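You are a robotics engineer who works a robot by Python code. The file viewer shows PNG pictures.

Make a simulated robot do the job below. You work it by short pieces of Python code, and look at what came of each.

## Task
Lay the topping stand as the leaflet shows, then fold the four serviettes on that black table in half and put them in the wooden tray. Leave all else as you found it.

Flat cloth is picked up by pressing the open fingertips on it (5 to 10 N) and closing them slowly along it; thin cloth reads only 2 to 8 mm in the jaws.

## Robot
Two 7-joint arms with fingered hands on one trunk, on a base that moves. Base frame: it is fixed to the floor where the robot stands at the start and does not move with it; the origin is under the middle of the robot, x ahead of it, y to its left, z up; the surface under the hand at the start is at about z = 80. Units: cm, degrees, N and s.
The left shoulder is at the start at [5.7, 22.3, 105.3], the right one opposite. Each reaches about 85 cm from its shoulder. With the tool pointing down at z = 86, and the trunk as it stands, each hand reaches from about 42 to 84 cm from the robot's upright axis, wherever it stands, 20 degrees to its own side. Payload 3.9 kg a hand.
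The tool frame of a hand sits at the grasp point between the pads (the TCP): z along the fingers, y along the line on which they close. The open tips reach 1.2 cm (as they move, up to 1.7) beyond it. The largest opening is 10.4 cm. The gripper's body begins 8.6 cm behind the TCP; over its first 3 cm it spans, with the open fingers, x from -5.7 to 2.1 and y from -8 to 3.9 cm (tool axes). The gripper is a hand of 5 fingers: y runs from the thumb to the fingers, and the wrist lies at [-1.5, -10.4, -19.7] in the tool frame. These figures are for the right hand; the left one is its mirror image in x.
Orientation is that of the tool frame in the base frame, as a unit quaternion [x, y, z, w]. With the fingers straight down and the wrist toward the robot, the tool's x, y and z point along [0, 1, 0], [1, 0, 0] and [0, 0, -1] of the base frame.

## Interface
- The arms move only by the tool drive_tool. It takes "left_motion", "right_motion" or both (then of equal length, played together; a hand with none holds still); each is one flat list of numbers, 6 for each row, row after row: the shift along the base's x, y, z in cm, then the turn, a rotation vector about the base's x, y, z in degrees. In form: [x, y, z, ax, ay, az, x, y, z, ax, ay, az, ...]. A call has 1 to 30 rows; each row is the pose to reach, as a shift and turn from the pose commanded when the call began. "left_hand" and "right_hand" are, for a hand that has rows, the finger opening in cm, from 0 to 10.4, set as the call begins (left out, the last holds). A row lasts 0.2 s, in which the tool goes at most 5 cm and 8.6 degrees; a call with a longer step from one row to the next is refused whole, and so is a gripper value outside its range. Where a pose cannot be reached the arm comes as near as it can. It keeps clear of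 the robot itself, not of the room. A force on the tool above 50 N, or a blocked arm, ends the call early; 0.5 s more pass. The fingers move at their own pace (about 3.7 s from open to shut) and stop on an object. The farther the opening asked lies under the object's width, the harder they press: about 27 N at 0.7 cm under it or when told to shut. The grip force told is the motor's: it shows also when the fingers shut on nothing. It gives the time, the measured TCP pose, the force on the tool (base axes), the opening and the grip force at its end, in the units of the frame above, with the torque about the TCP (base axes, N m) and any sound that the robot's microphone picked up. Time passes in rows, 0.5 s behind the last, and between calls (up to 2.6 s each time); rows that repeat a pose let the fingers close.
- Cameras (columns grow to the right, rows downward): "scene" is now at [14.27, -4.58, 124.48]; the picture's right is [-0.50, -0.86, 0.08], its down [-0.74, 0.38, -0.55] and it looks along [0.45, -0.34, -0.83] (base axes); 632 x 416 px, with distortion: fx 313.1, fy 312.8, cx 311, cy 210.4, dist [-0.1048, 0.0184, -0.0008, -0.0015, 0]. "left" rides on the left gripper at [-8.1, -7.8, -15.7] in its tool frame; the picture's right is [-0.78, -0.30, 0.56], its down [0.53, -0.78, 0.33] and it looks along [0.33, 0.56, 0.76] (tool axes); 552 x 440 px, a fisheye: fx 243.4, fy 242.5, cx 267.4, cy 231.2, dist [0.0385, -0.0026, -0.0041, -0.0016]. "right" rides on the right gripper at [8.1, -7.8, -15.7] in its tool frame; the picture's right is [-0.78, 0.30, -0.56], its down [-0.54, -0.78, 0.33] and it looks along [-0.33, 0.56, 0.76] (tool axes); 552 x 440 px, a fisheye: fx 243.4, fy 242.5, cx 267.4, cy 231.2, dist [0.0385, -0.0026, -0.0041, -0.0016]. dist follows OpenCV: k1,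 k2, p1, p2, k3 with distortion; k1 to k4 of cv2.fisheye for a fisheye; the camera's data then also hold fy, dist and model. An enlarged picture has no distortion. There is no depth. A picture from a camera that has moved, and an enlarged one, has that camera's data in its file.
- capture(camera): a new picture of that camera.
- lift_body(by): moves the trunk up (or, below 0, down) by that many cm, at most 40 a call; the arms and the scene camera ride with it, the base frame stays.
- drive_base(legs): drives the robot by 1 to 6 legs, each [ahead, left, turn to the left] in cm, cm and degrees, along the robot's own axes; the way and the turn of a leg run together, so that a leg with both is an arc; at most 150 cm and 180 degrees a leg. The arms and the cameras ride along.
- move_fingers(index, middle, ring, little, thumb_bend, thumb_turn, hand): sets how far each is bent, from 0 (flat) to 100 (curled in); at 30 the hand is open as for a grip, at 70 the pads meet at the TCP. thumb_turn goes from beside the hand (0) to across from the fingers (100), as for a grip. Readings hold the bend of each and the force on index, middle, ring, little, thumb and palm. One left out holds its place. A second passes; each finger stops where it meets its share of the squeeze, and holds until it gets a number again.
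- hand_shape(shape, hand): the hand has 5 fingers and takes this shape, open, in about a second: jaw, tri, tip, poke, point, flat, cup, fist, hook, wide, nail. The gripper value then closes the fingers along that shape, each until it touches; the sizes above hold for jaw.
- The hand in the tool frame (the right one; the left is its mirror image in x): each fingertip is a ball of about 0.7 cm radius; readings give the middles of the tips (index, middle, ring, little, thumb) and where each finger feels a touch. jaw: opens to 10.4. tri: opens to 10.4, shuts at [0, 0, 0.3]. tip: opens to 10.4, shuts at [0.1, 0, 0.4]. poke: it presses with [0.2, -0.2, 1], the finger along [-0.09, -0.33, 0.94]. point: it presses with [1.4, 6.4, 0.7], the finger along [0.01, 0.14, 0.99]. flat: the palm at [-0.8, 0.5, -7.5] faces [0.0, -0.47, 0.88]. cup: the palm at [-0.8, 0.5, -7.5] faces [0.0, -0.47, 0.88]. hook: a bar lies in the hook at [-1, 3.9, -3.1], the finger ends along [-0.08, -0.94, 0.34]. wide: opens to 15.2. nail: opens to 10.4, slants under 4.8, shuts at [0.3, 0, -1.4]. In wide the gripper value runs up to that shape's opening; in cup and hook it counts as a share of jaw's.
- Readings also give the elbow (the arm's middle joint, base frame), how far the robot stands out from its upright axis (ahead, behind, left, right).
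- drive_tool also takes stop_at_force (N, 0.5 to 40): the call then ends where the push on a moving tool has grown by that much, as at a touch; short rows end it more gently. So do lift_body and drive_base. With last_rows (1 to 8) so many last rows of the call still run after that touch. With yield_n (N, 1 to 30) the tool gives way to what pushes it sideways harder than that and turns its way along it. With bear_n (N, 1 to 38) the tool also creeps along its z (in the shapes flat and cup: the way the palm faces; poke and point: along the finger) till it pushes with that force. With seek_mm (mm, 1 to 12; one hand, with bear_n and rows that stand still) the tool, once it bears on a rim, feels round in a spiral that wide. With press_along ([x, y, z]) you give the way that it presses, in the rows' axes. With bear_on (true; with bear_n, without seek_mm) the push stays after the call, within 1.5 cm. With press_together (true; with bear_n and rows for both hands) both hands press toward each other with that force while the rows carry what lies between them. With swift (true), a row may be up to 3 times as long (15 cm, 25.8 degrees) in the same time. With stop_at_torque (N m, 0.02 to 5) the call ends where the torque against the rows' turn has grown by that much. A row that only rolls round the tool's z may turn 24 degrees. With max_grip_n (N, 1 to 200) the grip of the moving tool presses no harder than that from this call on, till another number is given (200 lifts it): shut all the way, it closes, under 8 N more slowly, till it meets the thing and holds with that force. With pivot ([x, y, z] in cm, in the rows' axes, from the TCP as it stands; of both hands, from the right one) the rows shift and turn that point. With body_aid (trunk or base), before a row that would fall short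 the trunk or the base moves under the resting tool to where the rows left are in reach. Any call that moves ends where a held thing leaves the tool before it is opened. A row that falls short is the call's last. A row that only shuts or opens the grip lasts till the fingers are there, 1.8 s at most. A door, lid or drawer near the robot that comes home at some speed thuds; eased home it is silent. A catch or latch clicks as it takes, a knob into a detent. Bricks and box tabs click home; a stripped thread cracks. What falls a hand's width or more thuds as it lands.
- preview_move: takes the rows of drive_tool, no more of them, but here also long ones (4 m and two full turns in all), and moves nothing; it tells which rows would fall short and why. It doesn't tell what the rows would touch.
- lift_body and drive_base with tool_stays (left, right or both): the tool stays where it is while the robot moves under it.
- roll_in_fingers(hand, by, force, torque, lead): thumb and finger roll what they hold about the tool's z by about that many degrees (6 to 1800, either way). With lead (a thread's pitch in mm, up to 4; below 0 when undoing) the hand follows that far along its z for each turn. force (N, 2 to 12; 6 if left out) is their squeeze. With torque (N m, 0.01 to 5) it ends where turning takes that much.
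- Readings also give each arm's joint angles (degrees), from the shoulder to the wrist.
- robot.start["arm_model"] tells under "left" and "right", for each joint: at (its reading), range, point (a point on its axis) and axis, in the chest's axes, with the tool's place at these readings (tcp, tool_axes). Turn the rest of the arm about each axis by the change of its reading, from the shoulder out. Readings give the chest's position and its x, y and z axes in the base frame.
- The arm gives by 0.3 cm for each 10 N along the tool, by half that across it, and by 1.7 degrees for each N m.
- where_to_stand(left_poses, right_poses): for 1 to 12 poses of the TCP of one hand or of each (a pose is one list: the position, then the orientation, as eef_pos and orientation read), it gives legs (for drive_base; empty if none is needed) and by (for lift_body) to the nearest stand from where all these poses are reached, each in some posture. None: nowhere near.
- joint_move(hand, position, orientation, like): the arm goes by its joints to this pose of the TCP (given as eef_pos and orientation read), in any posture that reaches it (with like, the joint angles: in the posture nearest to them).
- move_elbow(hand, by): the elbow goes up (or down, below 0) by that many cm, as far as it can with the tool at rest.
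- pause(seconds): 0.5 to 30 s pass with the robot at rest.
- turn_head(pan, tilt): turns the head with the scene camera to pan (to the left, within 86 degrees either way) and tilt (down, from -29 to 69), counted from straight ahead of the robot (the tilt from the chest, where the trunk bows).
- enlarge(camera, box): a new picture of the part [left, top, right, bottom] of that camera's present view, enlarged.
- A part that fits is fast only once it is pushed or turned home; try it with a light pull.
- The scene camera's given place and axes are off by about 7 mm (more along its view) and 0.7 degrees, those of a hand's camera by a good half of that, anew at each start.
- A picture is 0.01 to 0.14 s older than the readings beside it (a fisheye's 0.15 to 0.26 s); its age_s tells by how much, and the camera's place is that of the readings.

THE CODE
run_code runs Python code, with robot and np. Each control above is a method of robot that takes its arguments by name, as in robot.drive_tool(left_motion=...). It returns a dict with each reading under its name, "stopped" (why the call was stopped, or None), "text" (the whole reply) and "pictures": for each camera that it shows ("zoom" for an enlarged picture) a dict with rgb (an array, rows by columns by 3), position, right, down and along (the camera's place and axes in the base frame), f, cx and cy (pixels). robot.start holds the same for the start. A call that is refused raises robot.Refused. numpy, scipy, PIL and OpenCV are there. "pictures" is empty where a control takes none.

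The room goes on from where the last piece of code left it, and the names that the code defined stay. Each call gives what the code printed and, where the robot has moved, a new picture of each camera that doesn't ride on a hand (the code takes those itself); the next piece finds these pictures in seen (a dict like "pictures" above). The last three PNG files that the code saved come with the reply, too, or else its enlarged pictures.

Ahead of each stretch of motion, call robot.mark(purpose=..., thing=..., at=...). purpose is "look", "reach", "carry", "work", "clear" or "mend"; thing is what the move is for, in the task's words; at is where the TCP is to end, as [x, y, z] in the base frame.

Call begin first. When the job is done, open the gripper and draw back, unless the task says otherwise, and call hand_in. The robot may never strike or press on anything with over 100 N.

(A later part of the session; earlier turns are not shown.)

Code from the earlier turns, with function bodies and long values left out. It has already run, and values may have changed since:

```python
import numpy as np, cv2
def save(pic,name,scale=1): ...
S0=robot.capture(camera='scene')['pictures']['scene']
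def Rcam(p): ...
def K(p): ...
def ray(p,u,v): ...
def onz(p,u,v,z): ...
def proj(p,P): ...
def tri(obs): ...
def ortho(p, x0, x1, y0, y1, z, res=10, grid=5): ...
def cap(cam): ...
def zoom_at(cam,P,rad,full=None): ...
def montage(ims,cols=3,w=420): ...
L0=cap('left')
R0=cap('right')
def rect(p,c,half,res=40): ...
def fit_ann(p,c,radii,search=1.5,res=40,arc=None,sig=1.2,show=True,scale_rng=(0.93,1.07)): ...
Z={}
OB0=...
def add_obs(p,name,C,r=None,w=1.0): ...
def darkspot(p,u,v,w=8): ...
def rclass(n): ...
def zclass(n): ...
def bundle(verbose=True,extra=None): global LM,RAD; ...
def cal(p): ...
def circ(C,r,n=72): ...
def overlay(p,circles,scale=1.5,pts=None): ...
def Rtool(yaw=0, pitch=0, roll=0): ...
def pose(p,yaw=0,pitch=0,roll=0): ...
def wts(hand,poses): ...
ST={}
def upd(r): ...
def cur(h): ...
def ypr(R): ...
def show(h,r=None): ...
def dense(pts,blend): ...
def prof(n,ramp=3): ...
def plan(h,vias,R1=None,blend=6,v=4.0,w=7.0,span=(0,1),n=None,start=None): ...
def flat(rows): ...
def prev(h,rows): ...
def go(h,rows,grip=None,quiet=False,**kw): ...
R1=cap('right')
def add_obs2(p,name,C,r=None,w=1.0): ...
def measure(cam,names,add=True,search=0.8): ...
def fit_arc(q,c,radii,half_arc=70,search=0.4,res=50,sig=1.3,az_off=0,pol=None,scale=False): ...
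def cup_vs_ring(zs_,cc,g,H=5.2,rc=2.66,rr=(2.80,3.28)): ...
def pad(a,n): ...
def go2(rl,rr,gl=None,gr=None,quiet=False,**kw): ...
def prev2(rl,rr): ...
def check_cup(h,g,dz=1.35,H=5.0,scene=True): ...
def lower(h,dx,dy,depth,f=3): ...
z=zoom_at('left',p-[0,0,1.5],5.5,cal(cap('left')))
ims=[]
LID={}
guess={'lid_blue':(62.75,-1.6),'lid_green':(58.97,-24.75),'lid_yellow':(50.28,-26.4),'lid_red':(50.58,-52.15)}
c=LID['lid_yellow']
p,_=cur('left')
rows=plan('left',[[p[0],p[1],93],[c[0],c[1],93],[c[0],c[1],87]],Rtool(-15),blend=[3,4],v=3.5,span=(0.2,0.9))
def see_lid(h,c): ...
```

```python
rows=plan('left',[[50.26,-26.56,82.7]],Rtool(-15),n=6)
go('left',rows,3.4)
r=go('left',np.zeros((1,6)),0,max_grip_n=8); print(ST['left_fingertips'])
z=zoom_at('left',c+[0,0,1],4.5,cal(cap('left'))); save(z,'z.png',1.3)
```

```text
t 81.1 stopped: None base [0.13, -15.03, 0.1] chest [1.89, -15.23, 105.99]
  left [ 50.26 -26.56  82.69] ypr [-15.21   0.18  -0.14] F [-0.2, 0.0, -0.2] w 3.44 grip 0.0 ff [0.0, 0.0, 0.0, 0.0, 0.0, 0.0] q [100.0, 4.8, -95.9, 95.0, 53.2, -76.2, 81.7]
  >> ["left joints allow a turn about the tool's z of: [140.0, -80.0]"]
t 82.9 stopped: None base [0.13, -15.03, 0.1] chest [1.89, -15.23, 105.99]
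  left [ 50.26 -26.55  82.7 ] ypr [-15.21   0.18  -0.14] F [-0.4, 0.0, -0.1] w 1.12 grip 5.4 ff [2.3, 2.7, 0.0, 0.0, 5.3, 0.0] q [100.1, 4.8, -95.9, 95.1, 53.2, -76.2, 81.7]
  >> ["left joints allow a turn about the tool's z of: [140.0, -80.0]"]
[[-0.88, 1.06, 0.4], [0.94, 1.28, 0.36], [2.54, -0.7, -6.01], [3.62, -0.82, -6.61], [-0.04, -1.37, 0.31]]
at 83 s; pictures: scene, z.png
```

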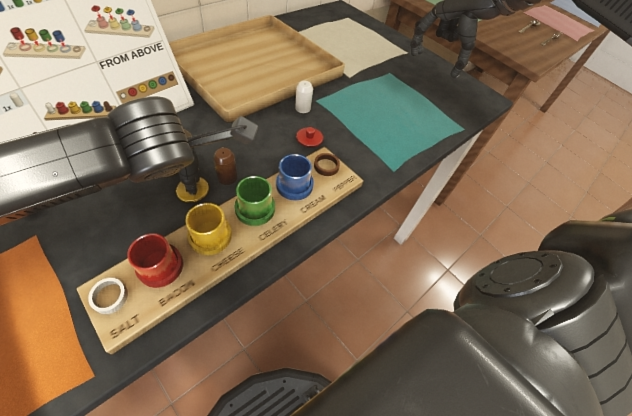

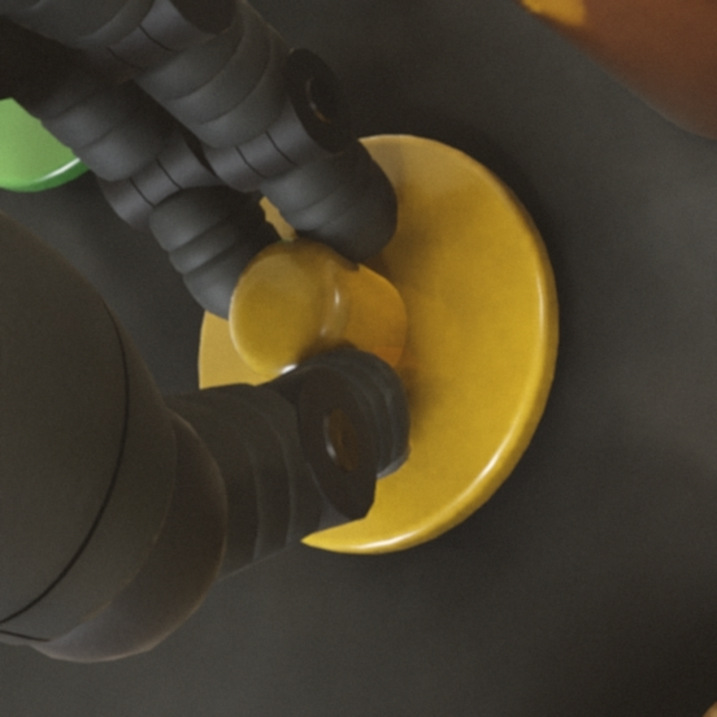

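```python
CUP={}
def see_cups(names,cam='scene'):
    full=cal(cap(cam)); ims=[]
    for n in names:
        c=LM['ring_'+n]+[0,0,3.95]; z=zoom_at(cam,c,4,full); C,rs,im,s=fit_ann(cal(z),c,(2.38,2.66),search=0.5,scale_rng=(0.98,1.02)); CUP[n]=C; ims.append(im); print(n,C,C-c,rs,round(s,2))
    save(montage(ims,4,300),'m2.png')
see_cups(['red','yellow','green','blue'])
def check_lid(h,g,dz=-1.45,scene=True):
    p,_=cur(h); cc=p+[0,0,dz]; zz=[zoom_at(h,(cc+g)/2,4.5,cal(cap(h)))]
    if scene: zz.append(zoom_at('scene',(cc+g)/2,4.8,cal(cap('scene'))))
    ims=[]; out=[]
    for z in zz:
        q=cal(z)
        G,s1,i1,_=fit_arc(q,g,(2.38,2.66),62,search=0.35); B,s2,i2,_=fit_arc(q,cc-[0,0,0.33],(2.74,),80,search=0.4)
        print(z['cam'],'cup',G,round(s1,2),'lid',B,round(s2,2),'=> lid-cup',(B-G)[:2]); ims+=[i1,i2,z['rgb']]; out.append((G,B))
    save(montage(ims,3,400),'m.png'); return out
g=CUP['yellow']; p,_=cur('left')
robot.mark(purpose='carry',thing='yellow lid',at=[float(g[0]),float(g[1]),89.2])
rows=plan('left',[[p[0],p[1],92.5],[g[0]+0.05,g[1],92.5],[g[0]+0.05,g[1],90.8]],Rtool(-15),blend=[4,1.5],v=3.0); prev('left',rows)
go('left',rows); o=check_lid('left',g)
```

```text
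red [ 38.59 -16.26  87.31] [-0.05  0.08  0.  ] [2.4 2.7] 1.03
yellow [ 39.36 -24.88  87.31] [-0.01 -0.07  0.  ] [2.4 2.7] 1.04
green [ 40.2  -33.41  87.31] [ 0.1  -0.15  0.  ] [2.39 2.69] 1.04
blue [ 40.9  -41.64  87.3 ] [0.05 0.06 0.  ] [2.4  2.69] 1.14
preview left 10 every row is in reach
left fingertips at the last pose, as now bent (base frame): [[40.2, -26.1, 90.3], [40.8, -24.3, 90.3], [39.3, -22.3, 96.8], [39.6, -21.2, 97.4], [38.1, -24.5, 90.4]]
t 85.3 stopped: None base [0.13, -15.03, 0.1] chest [1.88, -15.23, 106.0]
  left [ 39.41 -24.89  90.8 ] ypr [-15.21  -0.34   0.12] F [0.0, 0.0, -0.5] w 1.06 grip 7.6 ff [3.2, 4.0, 0.1, 0.1, 7.0, 0.0] q [110.0, 5.9, -88.6, 115.4, 64.0, -90.8, 94.9]
  >> ["left joints allow a turn about the tool's z of: [220.0, -100.0]"]
left cup [ 39.26 -25.03  87.31] 0.76 lid [ 39.49 -24.9   89.02] 1.02 => lid-cup [0.23 0.13]
scene cup [ 39.32 -24.88  87.31] 0.8 lid [ 39.47 -24.78  89.02] 1.0 => lid-cup [0.15 0.1 ]
at 85 s; pictures: scene, m2.png, m.png
```

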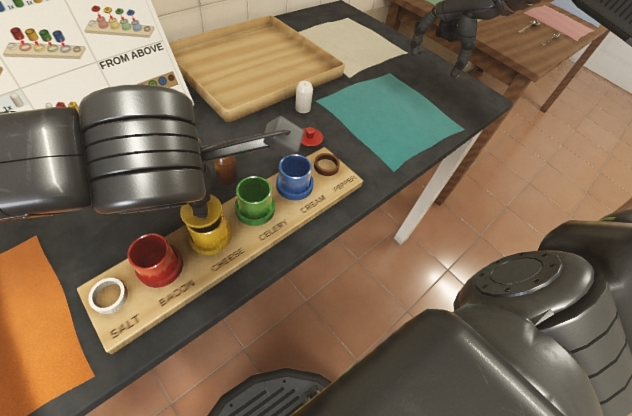

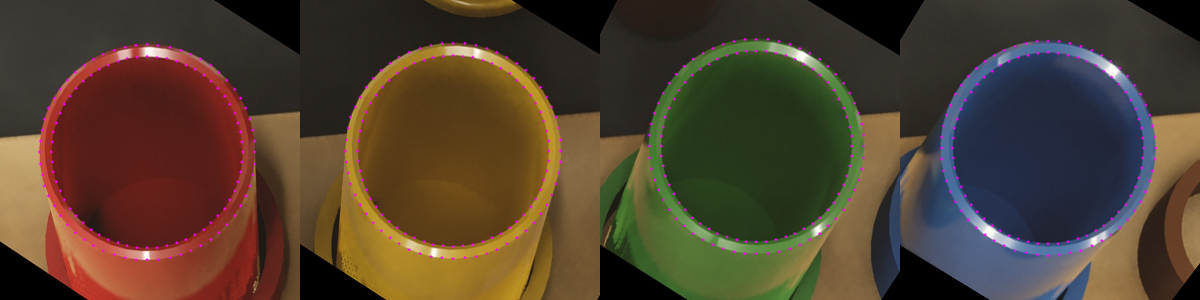

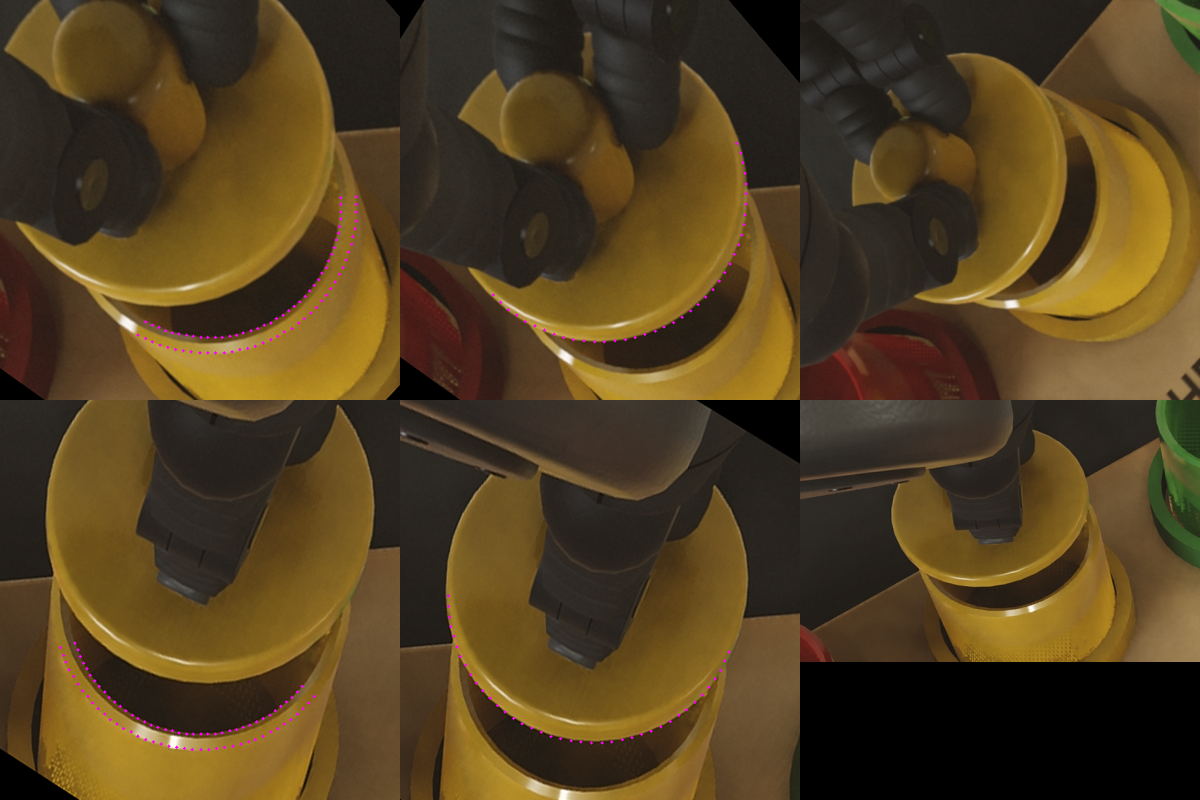

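```python
r=lower('left',-0.14,-0.11,2.0,2)
p,_=cur('left'); zz=[zoom_at('left',g,4.5,cal(cap('left'))),zoom_at('scene',g,4.5,cal(cap('scene')))]; save(montage(zz,2,600),'z.png')
```

```text
t 87.0 stopped: stopped in row 5 (left hand): the force on the tool changed by as much as was asked; the commanded pose now lies on the row's line, as far along as the tool got base [0.13, -15.03, 0.1] chest [1.85, -15.22, 106.0]
  left [ 39.33 -24.98  89.09] ypr [-15.21  -0.34   0.12] F [0.0, 0.3, 0.5] w 1.06 grip 8.8 ff [3.2, 4.4, 0.0, 0.0, 7.3, 0.1] q [108.2, 5.5, -90.4, 115.8, 61.5, -90.2, 96.0]
  >> ["left joints allow a turn about the tool's z of: [240.0, -100.0]", "stopped in row 5 (left hand): the force on the tool changed by as much as was asked; the commanded pose now lies on the row's line, as far along as the tool got"]
at 87 s; pictures: scene, z.png
```

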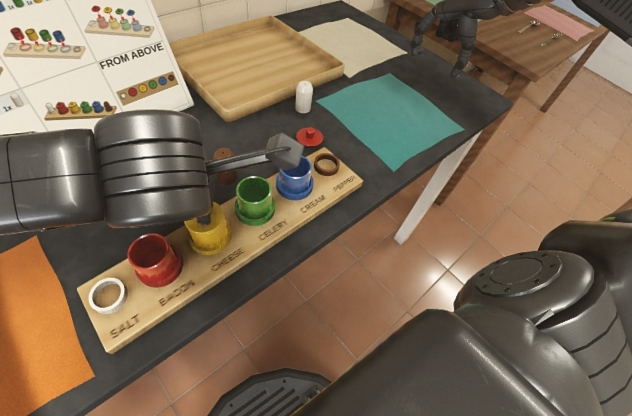

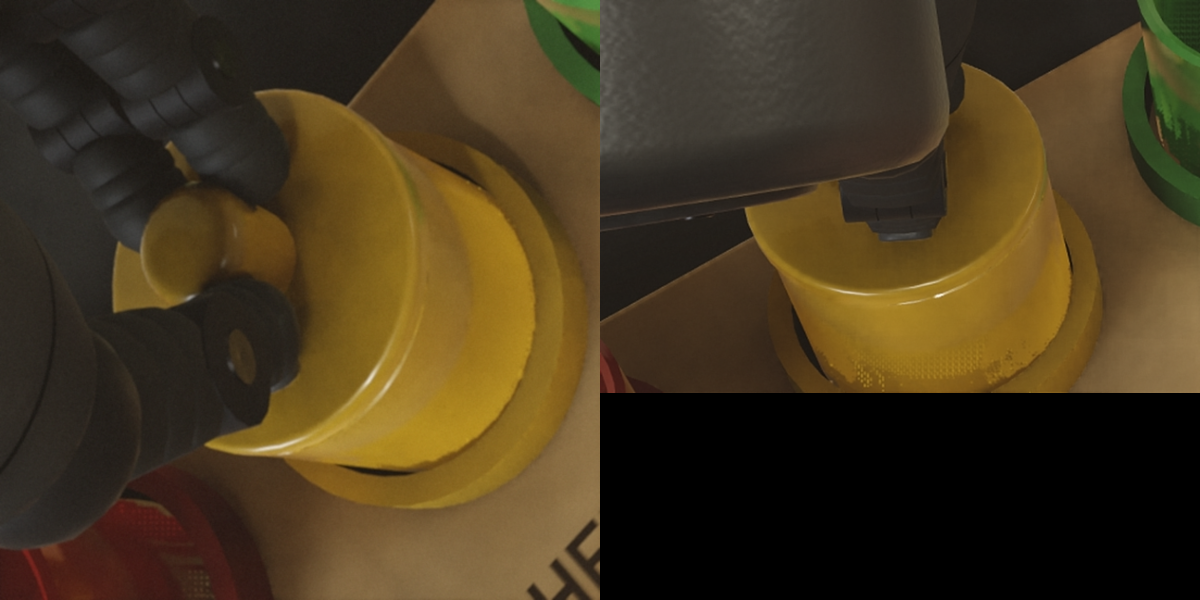

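```python
robot.mark(purpose='clear',thing='yellow lid',at=[39.3,-25,93])
go('left',np.zeros((1,6)),3.5,quiet=True)
c=LID['lid_green']+[-0.04,-0.11,0]; p,_=cur('left')
robot.mark(purpose='reach',thing='green lid',at=[float(c[0]),float(c[1]),82.7])
rows=plan('left',[[p[0],p[1],94],[c[0],c[1],91],[c[0],c[1],82.7]],Rtool(-15),blend=[2.5,4],v=3.3); r=prev('left',rows)
go('left',rows)
def see_lid2(h,c):
    z=zoom_at(h,c,4.5,cal(cap(h))); q=cal(z); C,s,im,k=fit_arc(q,c-[0,0,0.3],(2.72,),100,search=0.5); print('lid seen',C,'rel TCP',C-cur(h)[0],round(s,2)); save(im,'z.png'); return C
C=see_lid2('left',c)
```

```text
preview left 13 every row is in reach
left fingertips at the last pose, as now bent (base frame): [[61.1, -26.4, 82.3], [61.5, -24.6, 82.3], [59.0, -22.3, 88.3], [59.1, -21.2, 88.9], [56.5, -24.3, 82.3]]
t 91.8 stopped: None base [0.13, -15.03, 0.1] chest [1.89, -15.23, 106.06]
  left [ 59.   -24.88  82.66] ypr [-14.7    0.23   0.11] F [0.2, 0.2, 0.0] w 3.44 grip 0.0 ff [0.0, 0.0, 0.0, 0.0, 0.0, 0.0] q [98.7, 4.4, -94.7, 77.7, 56.5, -67.6, 67.0]
  >> ["left joints allow a turn about the tool's z of: [90.0, -70.0]"]
lid seen [ 59.28 -24.92  80.98] rel TCP [ 0.28 -0.04 -1.68] 0.74
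at 92 s; pictures: scene, z.png
```

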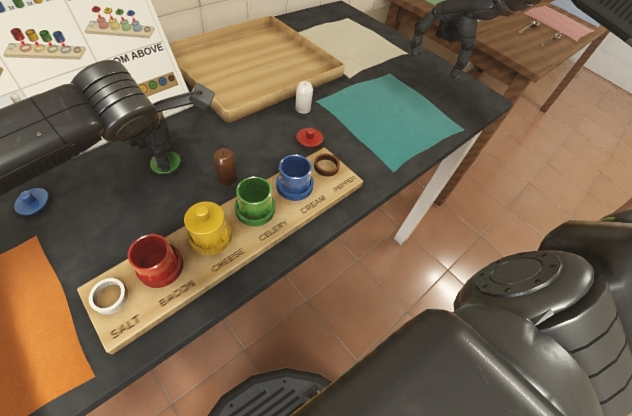

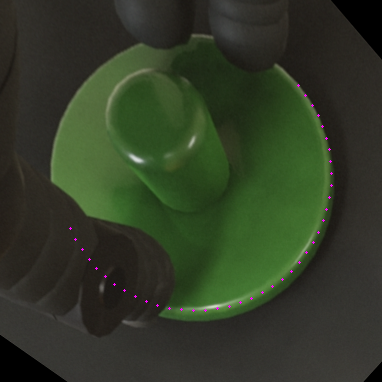

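```python
r=go('left',np.zeros((1,6)),0,max_grip_n=8); print(ST['left_fingertips']); assert 0.8<ST['left_width']<1.6
g=CUP['green']; p,_=cur('left')
robot.mark(purpose='carry',thing='green lid',at=[float(g[0]),float(g[1]),89.1])
rows=plan('left',[[p[0],p[1],93],[g[0],g[1]-0.1,93],[g[0],g[1]-0.1,90.8]],Rtool(-20),blend=[5,2],v=3.3,span=(0.2,0.9)); prev('left',rows)
go('left',rows); o=check_lid('left',g)
```

```text
t 93.8 stopped: None base [0.13, -15.03, 0.1] chest [1.89, -15.23, 106.05]
  left [ 59.   -24.88  82.7 ] ypr [-14.7    0.23   0.11] F [0.1, -0.1, -0.2] w 0.9 grip 6.0 ff [3.1, 4.9, 0.0, 0.0, 6.7, 0.0] q [98.8, 4.4, -94.7, 77.7, 56.5, -67.7, 67.0]
  >> ["left joints allow a turn about the tool's z of: [90.0, -70.0]"]
[[-0.79, 1.28, 0.41], [0.81, 1.35, 0.4], [2.55, -0.67, -6.0], [3.63, -0.75, -6.6], [-0.01, -1.22, 0.28]]
preview left 13 every row is in reach
left fingertips at the last pose, as now bent (base frame): [[41.1, -34.7, 90.4], [41.8, -33.2, 90.4], [40.3, -30.9, 96.8], [40.7, -29.9, 97.4], [39.0, -33.1, 90.5]]
t 96.9 stopped: None base [0.14, -15.03, 0.1] chest [1.85, -15.27, 106.02]
  left [ 40.1  -33.48  90.8 ] ypr [-20.11  -0.07  -0.09] F [0.2, 0.0, -0.6] w 0.88 grip 8.1 ff [3.2, 5.5, 0.0, 0.0, 8.3, 0.1] q [109.0, -6.8, -88.3, 99.8, 62.5, -86.9, 88.2]
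  >> ["left joints allow a turn about the tool's z of: [150.0, -50.0]"]
left cup [ 40.06 -33.46  87.31] 0.78 lid [ 40.32 -33.58  89.02] 0.99 => lid-cup [ 0.25 -0.12]
scene cup [ 40.17 -33.39  87.31] 0.76 lid [ 40.29 -33.37  89.02] 1.01 => lid-cup [0.12 0.02]
at 97 s; pictures: scene, m.png
```

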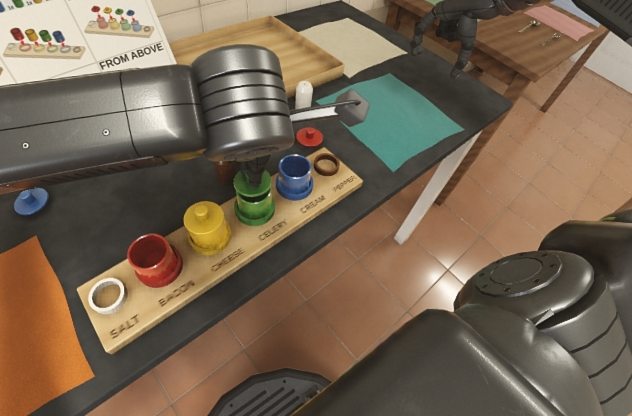

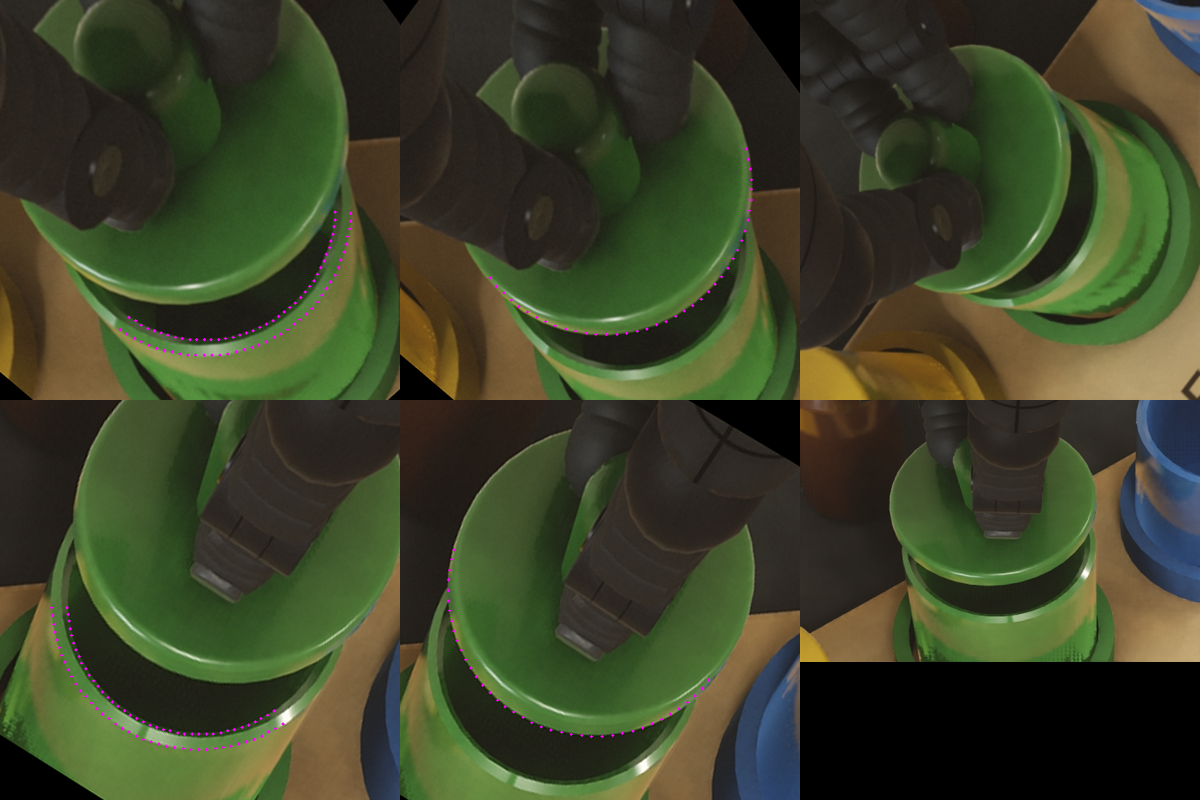

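```python
r=lower('left',-0.19,0.06,2.05,2)
p,_=cur('left'); zz=[zoom_at('left',g,4.5,cal(cap('left'))),zoom_at('scene',g,4.5,cal(cap('scene')))]; save(montage(zz,2,600),'z.png')
```

```text
t 98.7 stopped: stopped in row 5 (left hand): the force on the tool changed by as much as was asked; the commanded pose now lies on the row's line, as far along as the tool got base [0.14, -15.03, 0.1] chest [1.86, -15.28, 106.02]
  left [ 39.98 -33.48  89.14] ypr [-20.11  -0.07  -0.09] F [0.1, -0.1, 0.5] w 0.94 grip 8.2 ff [2.3, 6.4, 0.0, 0.0, 8.4, 0.0] q [107.3, -6.9, -89.9, 100.4, 60.6, -86.3, 89.2]
  >> ["left joints allow a turn about the tool's z of: [150.0, -50.0]", "stopped in row 5 (left hand): the force on the tool changed by as much as was asked; the commanded pose now lies on the row's line, as far along as the tool got"]
at 99 s; pictures: scene, z.png
```

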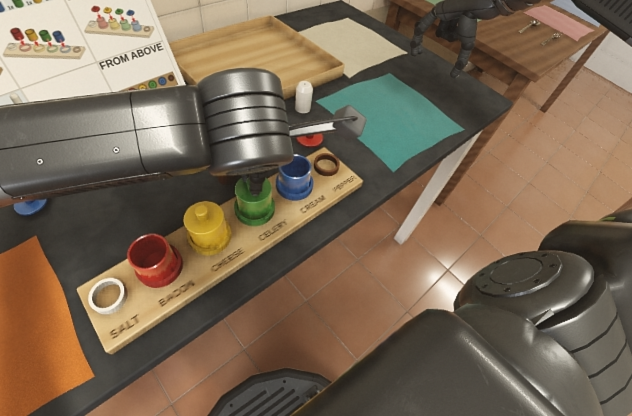

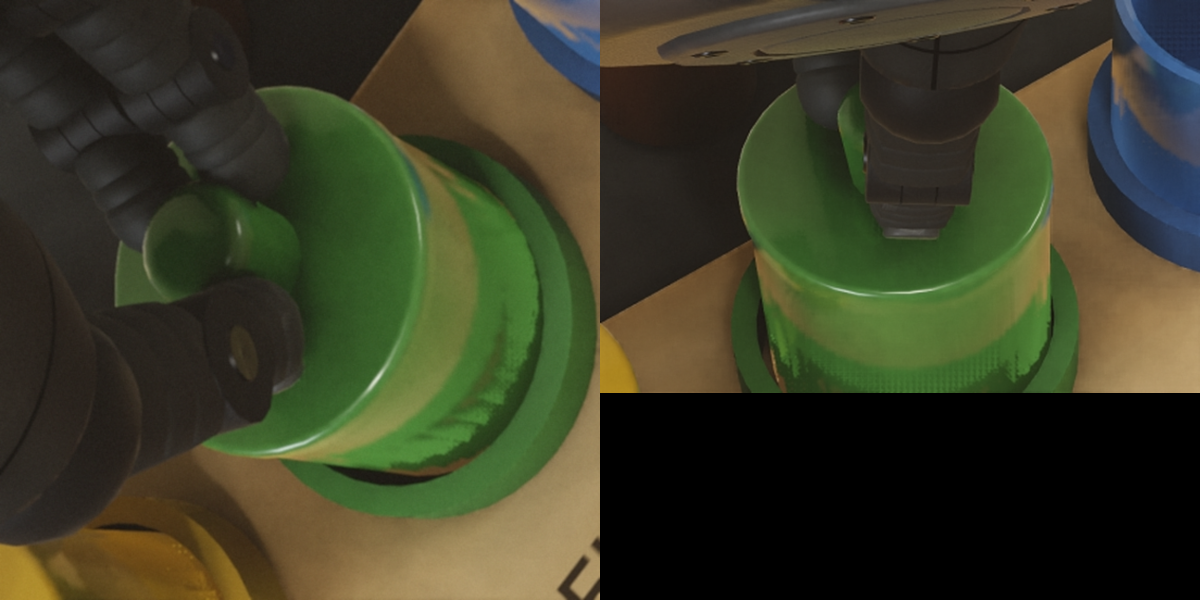

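```python
robot.mark(purpose='clear',thing='green lid',at=[40,-33.5,93])
go('left',np.zeros((1,6)),3.5,quiet=True)
c=LID['lid_blue']+[0.0,-0.08,0]; p,_=cur('left')
robot.mark(purpose='reach',thing='blue lid',at=[float(c[0]),float(c[1]),82.7])
rows=plan('left',[[p[0],p[1],95],[c[0],c[1],91],[c[0],c[1],82.7]],Rtool(-5),blend=[3,4],v=4,span=(0.1,0.8)); r=prev('left',rows)
go('left',rows)
C=see_lid2('left',c)
```

```text
preview left 16 every row is in reach
left fingertips at the last pose, as now bent (base frame): [[65.1, -2.8, 82.3], [65.2, -1.0, 82.3], [62.4, 0.9, 88.3], [62.3, 2.1, 89.0], [60.3, -1.3, 82.4]]
t 104.1 stopped: None base [0.13, -15.03, 0.1] chest [1.9, -15.11, 105.99]
  left [62.82 -1.61 82.67] ypr [-4.94 -0.01  0.16] F [-0.1, 0.1, -0.1] w 3.31 grip 0.1 ff [0.0, 0.1, 0.0, 0.0, 0.0, 0.1] q [98.4, 35.3, -93.8, 90.6, 57.9, -63.8, 59.2]
  >> ["left joints allow a turn about the tool's z of: [110.0, -120.0]"]
lid seen [62.85 -1.74 81.01] rel TCP [ 0.03 -0.13 -1.66] 0.81
at 104 s; pictures: scene, z.png
```

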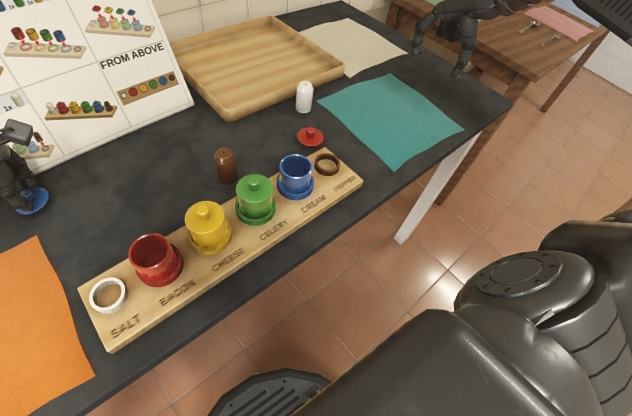

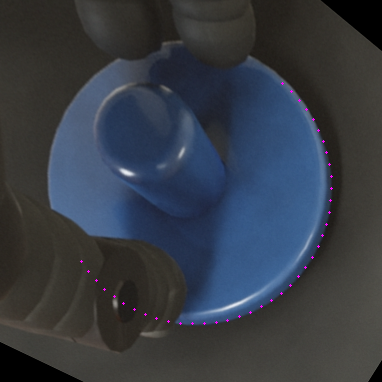

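```python
S4=cap('scene')
Z['S4','tray']=robot.enlarge(camera='scene',box=[160,0,440,135])['pictures']['zoom']; Z['S4','tray']['cam']='scene'
Z['S4','teal']=robot.enlarge(camera='scene',box=[300,60,480,180])['pictures']['zoom']; Z['S4','teal']['cam']='scene'
r=go('left',np.zeros((1,6)),0,max_grip_n=8); print(ST['left_fingertips']); assert 0.7<ST['left_width']<1.6
g=CUP['blue']; p,_=cur('left')
robot.mark(purpose='carry',thing='blue lid',at=[float(g[0]),float(g[1]),89.1])
rows=plan('left',[[p[0]-1,p[1]-1,93],[g[0]-0.05,g[1]-0.1,94.5],[g[0]-0.05,g[1]-0.1,90.8]],Rtool(-30),blend=[6,2],v=4,span=(0.15,0.9)); r=prev('left',rows)
if 'every row is in reach' in r['text']:
    go('left',rows); o=check_lid('left',g)
```

```text
t 105.8 stopped: None base [0.13, -15.03, 0.1] chest [1.9, -15.11, 105.99]
  left [62.8  -1.62 82.69] ypr [-4.94 -0.01  0.16] F [-0.2, 0.0, 0.0] w 0.88 grip 8.2 ff [3.5, 4.2, 0.0, 0.0, 7.4, 0.0] q [98.4, 35.3, -93.8, 90.7, 57.9, -63.9, 59.2]
  >> ["left joints allow a turn about the tool's z of: [110.0, -120.0]"]
[[-1.04, 1.15, 0.4], [1.01, 1.41, 0.44], [2.47, -0.81, -6.03], [3.62, -0.73, -6.72], [0.05, -1.22, 0.28]]
preview left 17 every row is in reach
left fingertips at the last pose, as now bent (base frame): [[41.4, -43.2, 90.4], [42.5, -41.7, 90.4], [41.4, -39.2, 96.8], [41.9, -38.2, 97.5], [39.8, -41.2, 90.5]]
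t 109.8 stopped: None base [0.13, -15.03, 0.1] chest [1.84, -15.33, 106.02]
  left [ 40.77 -41.81  90.81] ypr [-29.74   0.26  -0.02] F [0.0, -0.1, -0.7] w 1.01 grip 7.6 ff [4.1, 5.3, 0.1, 0.0, 7.3, 0.1] q [109.0, -18.1, -88.8, 82.1, 63.5, -77.8, 74.8]
  >> ["left joints allow a turn about the tool's z of: [90.0, -10.0]"]
left cup [ 40.86 -41.74  87.3 ] 0.85 lid [ 40.97 -41.82  89.03] 0.98 => lid-cup [ 0.11 -0.08]
scene cup [ 40.86 -41.6   87.3 ] 0.87 lid [ 40.97 -41.73  89.03] 1.02 => lid-cup [ 0.11 -0.13]
at 110 s; pictures: scene, m.png
```

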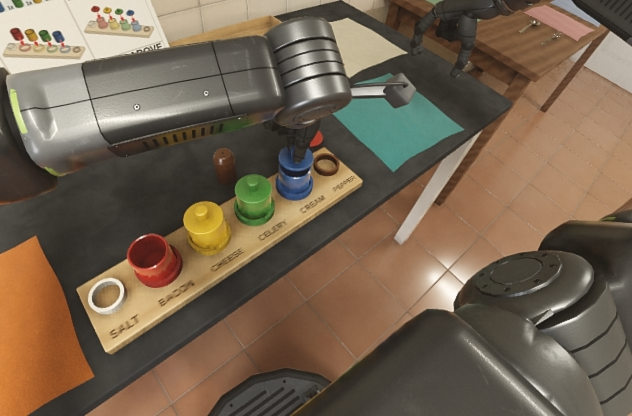

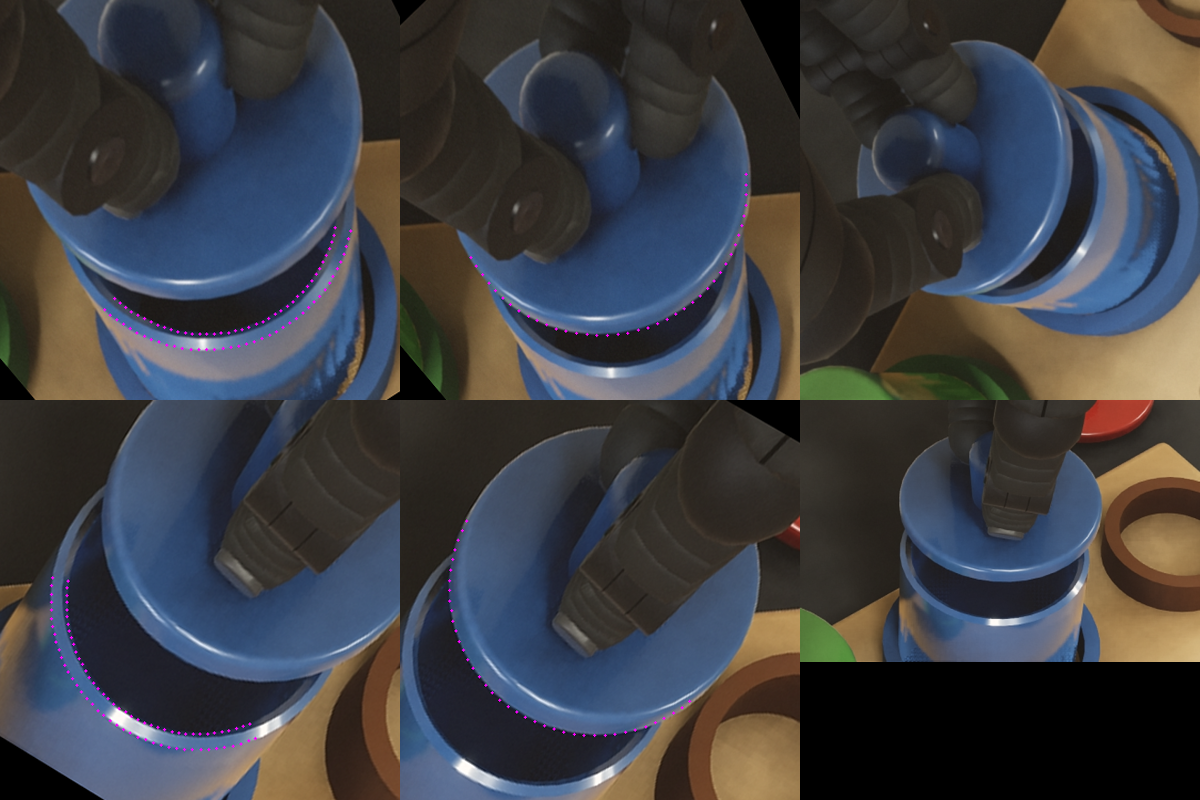

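```python
r=lower('left',-0.08,0.09,2.05,2)
p,_=cur('left'); zz=[zoom_at('left',g,4.5,cal(cap('left'))),zoom_at('scene',g,4.5,cal(cap('scene')))]; save(montage(zz,2,600),'z.png')
```

```text
t 111.5 stopped: stopped in row 5 (left hand): the force on the tool changed by as much as was asked; the commanded pose now lies on the row's line, as far along as the tool got base [0.13, -15.03, 0.1] chest [1.84, -15.31, 106.02]
  left [ 40.76 -41.73  89.09] ypr [-29.74   0.26  -0.02] F [0.0, 0.1, 1.0] w 0.88 grip 7.8 ff [3.8, 4.0, 0.0, 0.1, 7.3, 0.0] q [108.1, -18.0, -91.1, 82.8, 62.6, -76.2, 76.3]
  >> ["left joints allow a turn about the tool's z of: [100.0, -10.0]", "stopped in row 5 (left hand): the force on the tool changed by as much as was asked; the commanded pose now lies on the row's line, as far along as the tool got"]
at 112 s; pictures: scene, z.png
```

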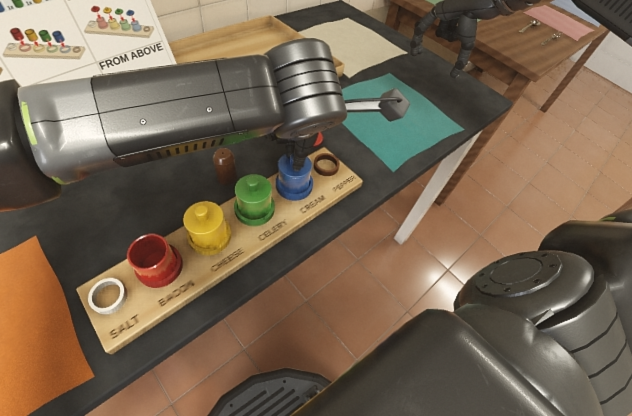

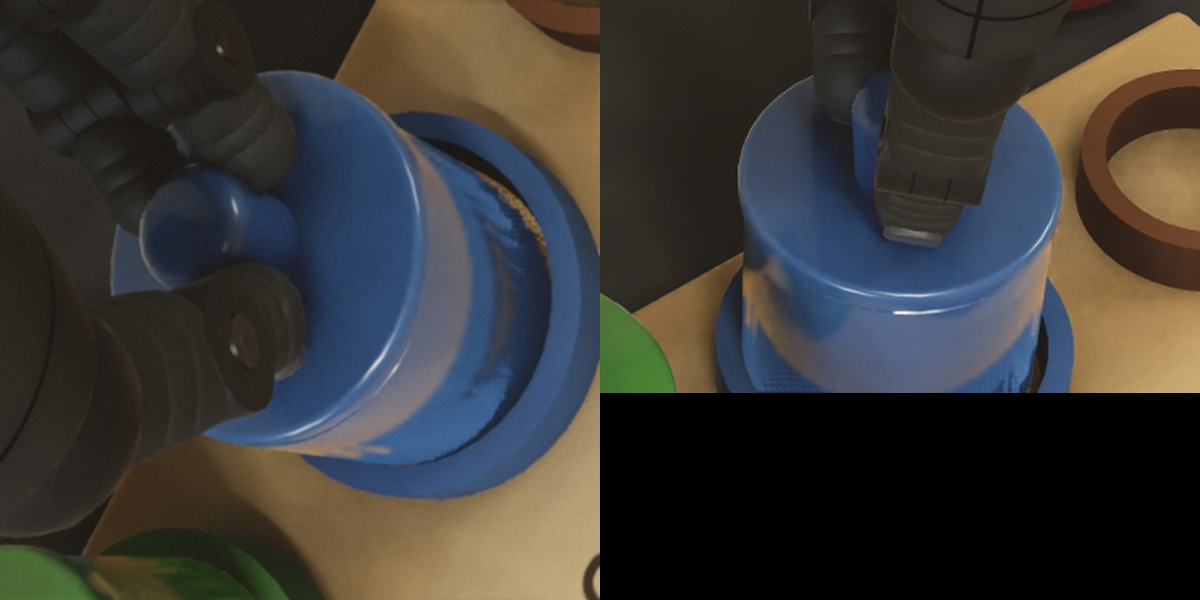

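```python
robot.mark(purpose='clear',thing='blue lid',at=[45,22,98])
go('left',np.zeros((1,6)),3.5,quiet=True)
c=LID['lid_red']+[0.0,-0.03,0]; p,_=cur('left')
robot.mark(purpose='reach',thing='red lid',at=[float(c[0]),float(c[1]),82.7])
rl=plan('left',[[p[0],p[1],98],[45,22,98]],Rtool(0),blend=[4],v=4.5,span=(0.1,1))
rr=plan('right',[[c[0],c[1],95],[c[0],c[1],82.7]],Rtool(5),blend=[7],n=len(rl)+2)
r=prev2(rl,rr)
if 'every row is in reach' in r['text']:
    go2(rl,rr,None,3.5); C=see_lid2('right',c)
```

```text
preview 21 every row is in reach
left fingertips at the last pose, as now bent (base frame): [[47.4, 21.0, 97.6], [47.4, 22.8, 97.6], [44.4, 24.5, 103.6], [44.2, 25.6, 104.2], [42.4, 22.0, 97.7]]
right fingertips at the last pose, as now bent (base frame): [[54.8, -50.9, 82.3], [55.0, -52.6, 82.3], [50.1, -54.7, 88.2], [50.1, -55.8, 88.9], [46.2, -52.5, 82.4]]
t 118.6 stopped: None base [0.13, -15.03, 0.1] chest [1.86, -14.93, 105.98]
  left [45.   21.99 98.06] ypr [-0.4 -0.   0. ] F [0.0, 0.0, 0.0] w 3.37 grip 0.1 ff [0.0, 0.0, 0.0, 0.0, 0.0, 0.1] q [110.3, 83.5, -76.6, 119.6, 81.4, -80.4, 36.1]
  right [ 50.56 -52.13  82.67] ypr [ 4.94 -0.    0.  ] F [0.0, -0.3, 0.1] w 3.55 grip 0.0 ff [0.1, 0.1, 0.1, 0.0, 0.1, 0.0] q [-24.3, 121.5, 9.9, 111.8, 73.1, -25.6, 50.7]
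  >> ["left joints allow a turn about the tool's z of: [190.0, -150.0]", "right joints allow a turn about the tool's z of: [150.0, 0.0]"]
lid seen [ 50.76 -52.33  80.95] rel TCP [ 0.2  -0.2  -1.72] 0.76
at 119 s; pictures: scene, z.png
```

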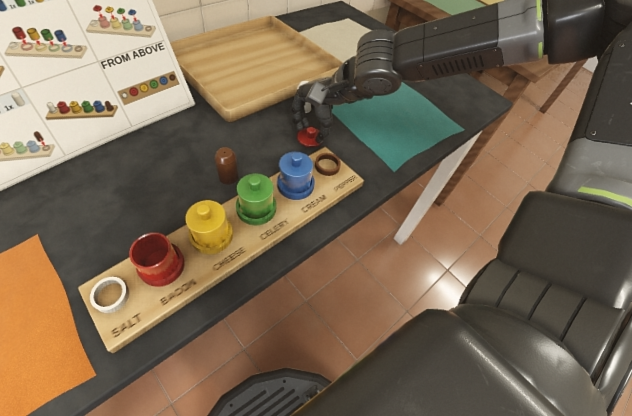

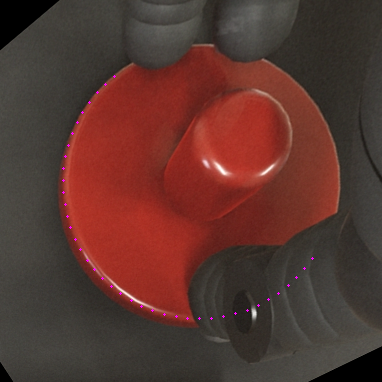

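```python
r=go('right',np.zeros((1,6)),0,max_grip_n=8); print(ST['right_fingertips']); assert 0.7<ST['right_width']<1.6
g=CUP['red']; p,_=cur('right')
robot.mark(purpose='carry',thing='red lid',at=[float(g[0]),float(g[1]),89.1])
rows=plan('right',[[p[0],p[1],95],[g[0]-0.05,g[1],95],[g[0]-0.05,g[1],90.8]],Rtool(15),blend=[5,2],v=4,span=(0.15,0.9)); r=prev('right',rows)
if 'every row is in reach' in r['text']:
    go('right',rows); o=check_lid('right',g)
```

```text
t 120.5 stopped: None base [0.13, -15.03, 0.1] chest [1.86, -14.92, 105.98]
  right [ 50.65 -52.11  82.7 ] ypr [ 4.94 -0.01 -0.16] F [0.3, 0.0, 0.4] w 0.94 grip 5.9 ff [2.3, 4.1, 0.0, 0.0, 5.9, 0.0] q [-24.4, 121.6, 10.0, 111.6, 73.2, -25.5, 50.7]
  >> ["right joints allow a turn about the tool's z of: [150.0, 0.0]"]
[[0.96, 0.93, 0.35], [-0.82, 1.16, 0.39], [-2.49, -0.62, -5.97], [-3.67, -0.79, -6.54], [0.15, -1.47, 0.31]]
preview right 16 right hand would fall short: row 13, 14, 15, 16 (row 13: joint 2 at its end (1 is at the shoulder); short by 0.6 cm and 0.0 degrees; another posture of the arm reaches the last pose; with body_aid the robot looks for a place from which the rows are in reach)
right fingertips at the last pose, as now bent (base frame): [[39.1, -15.2, 90.4], [39.9, -16.9, 90.4], [38.5, -18.9, 96.8], [38.7, -20.0, 97.4], [37.0, -16.6, 90.5]]
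at 121 s; pictures: scene
```

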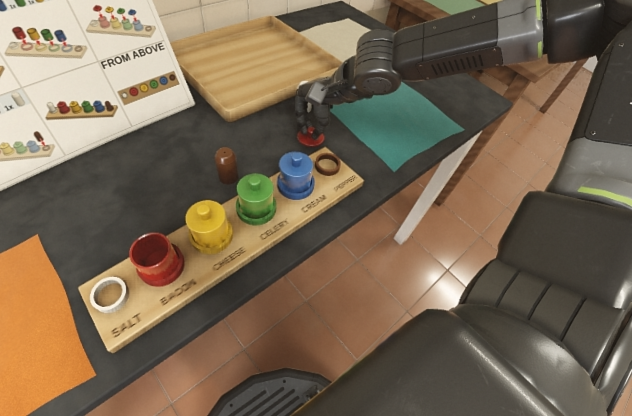

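```python
for yw in(-10,0,25,35,50):
    rows=plan('right',[[p[0],p[1],95],[g[0]-0.05,g[1],95],[g[0]-0.05,g[1],89.0]],Rtool(yw),blend=[5,2],v=4,span=(0.15,0.9)); print(yw,robot.preview_move(right_motion=flat(rows))['text'].split('\n')[0])
print(ST['right_elbow'])
```

```text
-10 right hand would fall short: row 13, 14, 15, 16, 17 (row 13: joint 2 at its end (1 is at the shoulder); short by 3.0 cm and 1.0 degrees; another posture of the arm reaches the last pose; with body_aid the robot looks for a place from which the rows are in reach)
0 right hand would fall short: row 13, 14, 15, 16, 17 (row 13: joint 2 at its end (1 is at the shoulder); short by 1.4 cm and 0.0 degrees; another posture of the arm reaches the last pose; with body_aid the robot looks for a place from which the rows are in reach)
25 right hand would fall short: row 14, 15, 16, 17 (row 14: joint 2 at its end (1 is at the shoulder); short by 0.9 cm and 1.0 degrees; another posture of the arm reaches the last pose; with body_aid the robot looks for a place from which the rows are in reach)
35 every row is in reach
50 every row is in reach
[17.0, -65.0, 118.8]
at 121 s; pictures: scene
```

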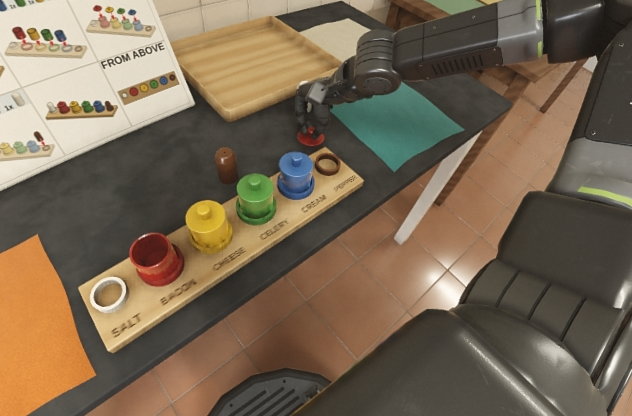

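```python
rows=plan('right',[[p[0],p[1],95],[g[0],g[1],95],[g[0],g[1],90.8]],Rtool(42),blend=[5,2],v=4,span=(0.12,0.85)); r=prev('right',rows)
if 'every row is in reach' in r['text']:
    go('right',rows); o=check_lid('right',g)
```

```text
preview right 16 every row is in reach
right fingertips at the last pose, as now bent (base frame): [[38.6, -15.0, 90.4], [40.0, -16.2, 90.4], [39.7, -18.6, 96.8], [40.4, -19.5, 97.4], [37.4, -17.2, 90.5]]
t 124.8 stopped: None base [0.13, -15.03, 0.1] chest [1.89, -14.8, 105.97]
  right [ 38.57 -16.29  90.77] ypr [42.1   0.01  0.26] F [0.5, -0.2, -0.5] w 0.88 grip 7.8 ff [3.2, 6.9, 0.0, 0.1, 8.1, 0.1] q [-51.7, 146.4, 71.8, 131.8, 72.5, -52.8, 66.1]
  >> ["right joints allow a turn about the tool's z of: [0.0, -70.0]"]
right cup [ 38.5  -16.3   87.31] 0.82 lid [ 38.61 -16.49  88.99] 1.02 => lid-cup [ 0.11 -0.2 ]
scene cup [ 38.51 -16.33  87.31] 0.74 lid [ 38.65 -16.55  88.99] 0.98 => lid-cup [ 0.14 -0.23]
at 125 s; pictures: scene, m.png
```

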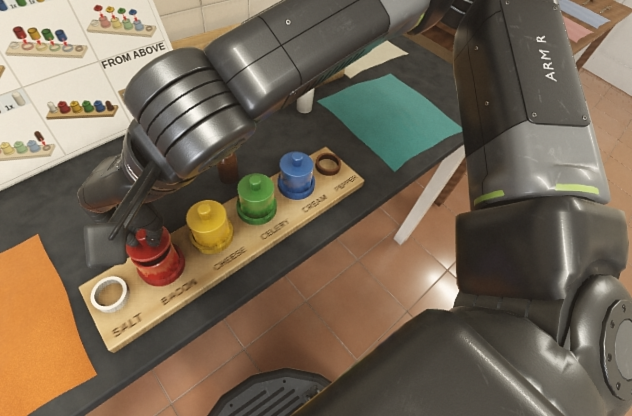

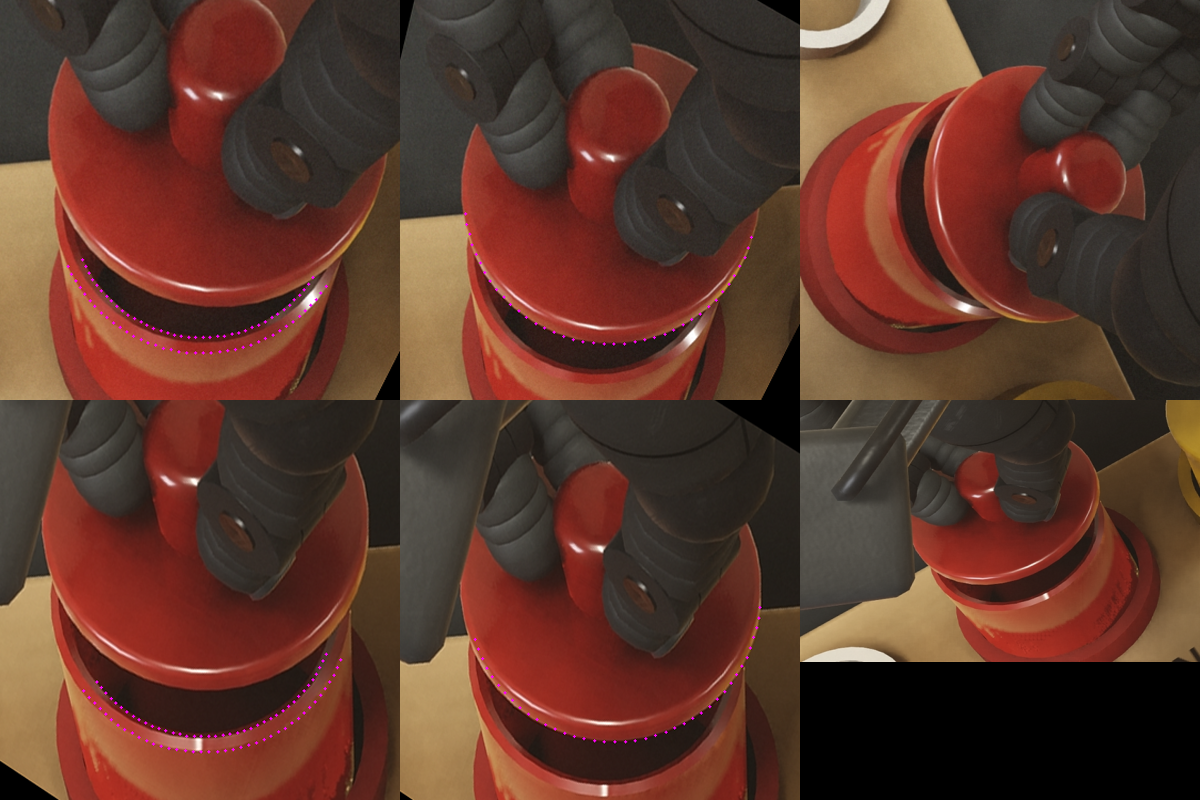

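```python
r=prev('right',np.array([[-0.09,0.21,-z,0,0,0] for z in(0.4,0.9,1.4,1.75,2.05)]))
if 'every row is in reach' in r['text']:
    r=lower('right',-0.09,0.21,2.05,2)
    p,_=cur('right'); zz=[zoom_at('right',g,4.5,cal(cap('right'))),zoom_at('scene',g,4.5,cal(cap('scene')))]; save(montage(zz,2,600),'z.png')
```

```text
preview right 5 every row is in reach
right fingertips at the last pose, as now bent (base frame): [[38.5, -15.0, 88.3], [39.8, -15.9, 88.3], [39.8, -18.2, 95.2], [40.6, -19.2, 95.8], [37.3, -17.1, 88.4]]
t 126.5 stopped: stopped in row 5 (right hand): the force on the tool changed by as much as was asked; the commanded pose now lies on the row's line, as far along as the tool got base [0.13, -15.03, 0.1] chest [1.78, -14.79, 106.2]
  right [ 38.49 -16.07  89.14] ypr [42.1  -0.03  0.36] F [0.1, 0.1, 1.2] w 0.79 grip 7.9 ff [2.5, 7.2, 0.0, 0.0, 8.2, 0.0] q [-56.5, 146.7, 72.6, 132.1, 67.8, -54.4, 67.7]
  >> ["right joints allow a turn about the tool's z of: [0.0, -70.0]", "stopped in row 5 (right hand): the force on the tool changed by as much as was asked; the commanded pose now lies on the row's line, as far along as the tool got"]
at 126 s; pictures: scene, z.png
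```

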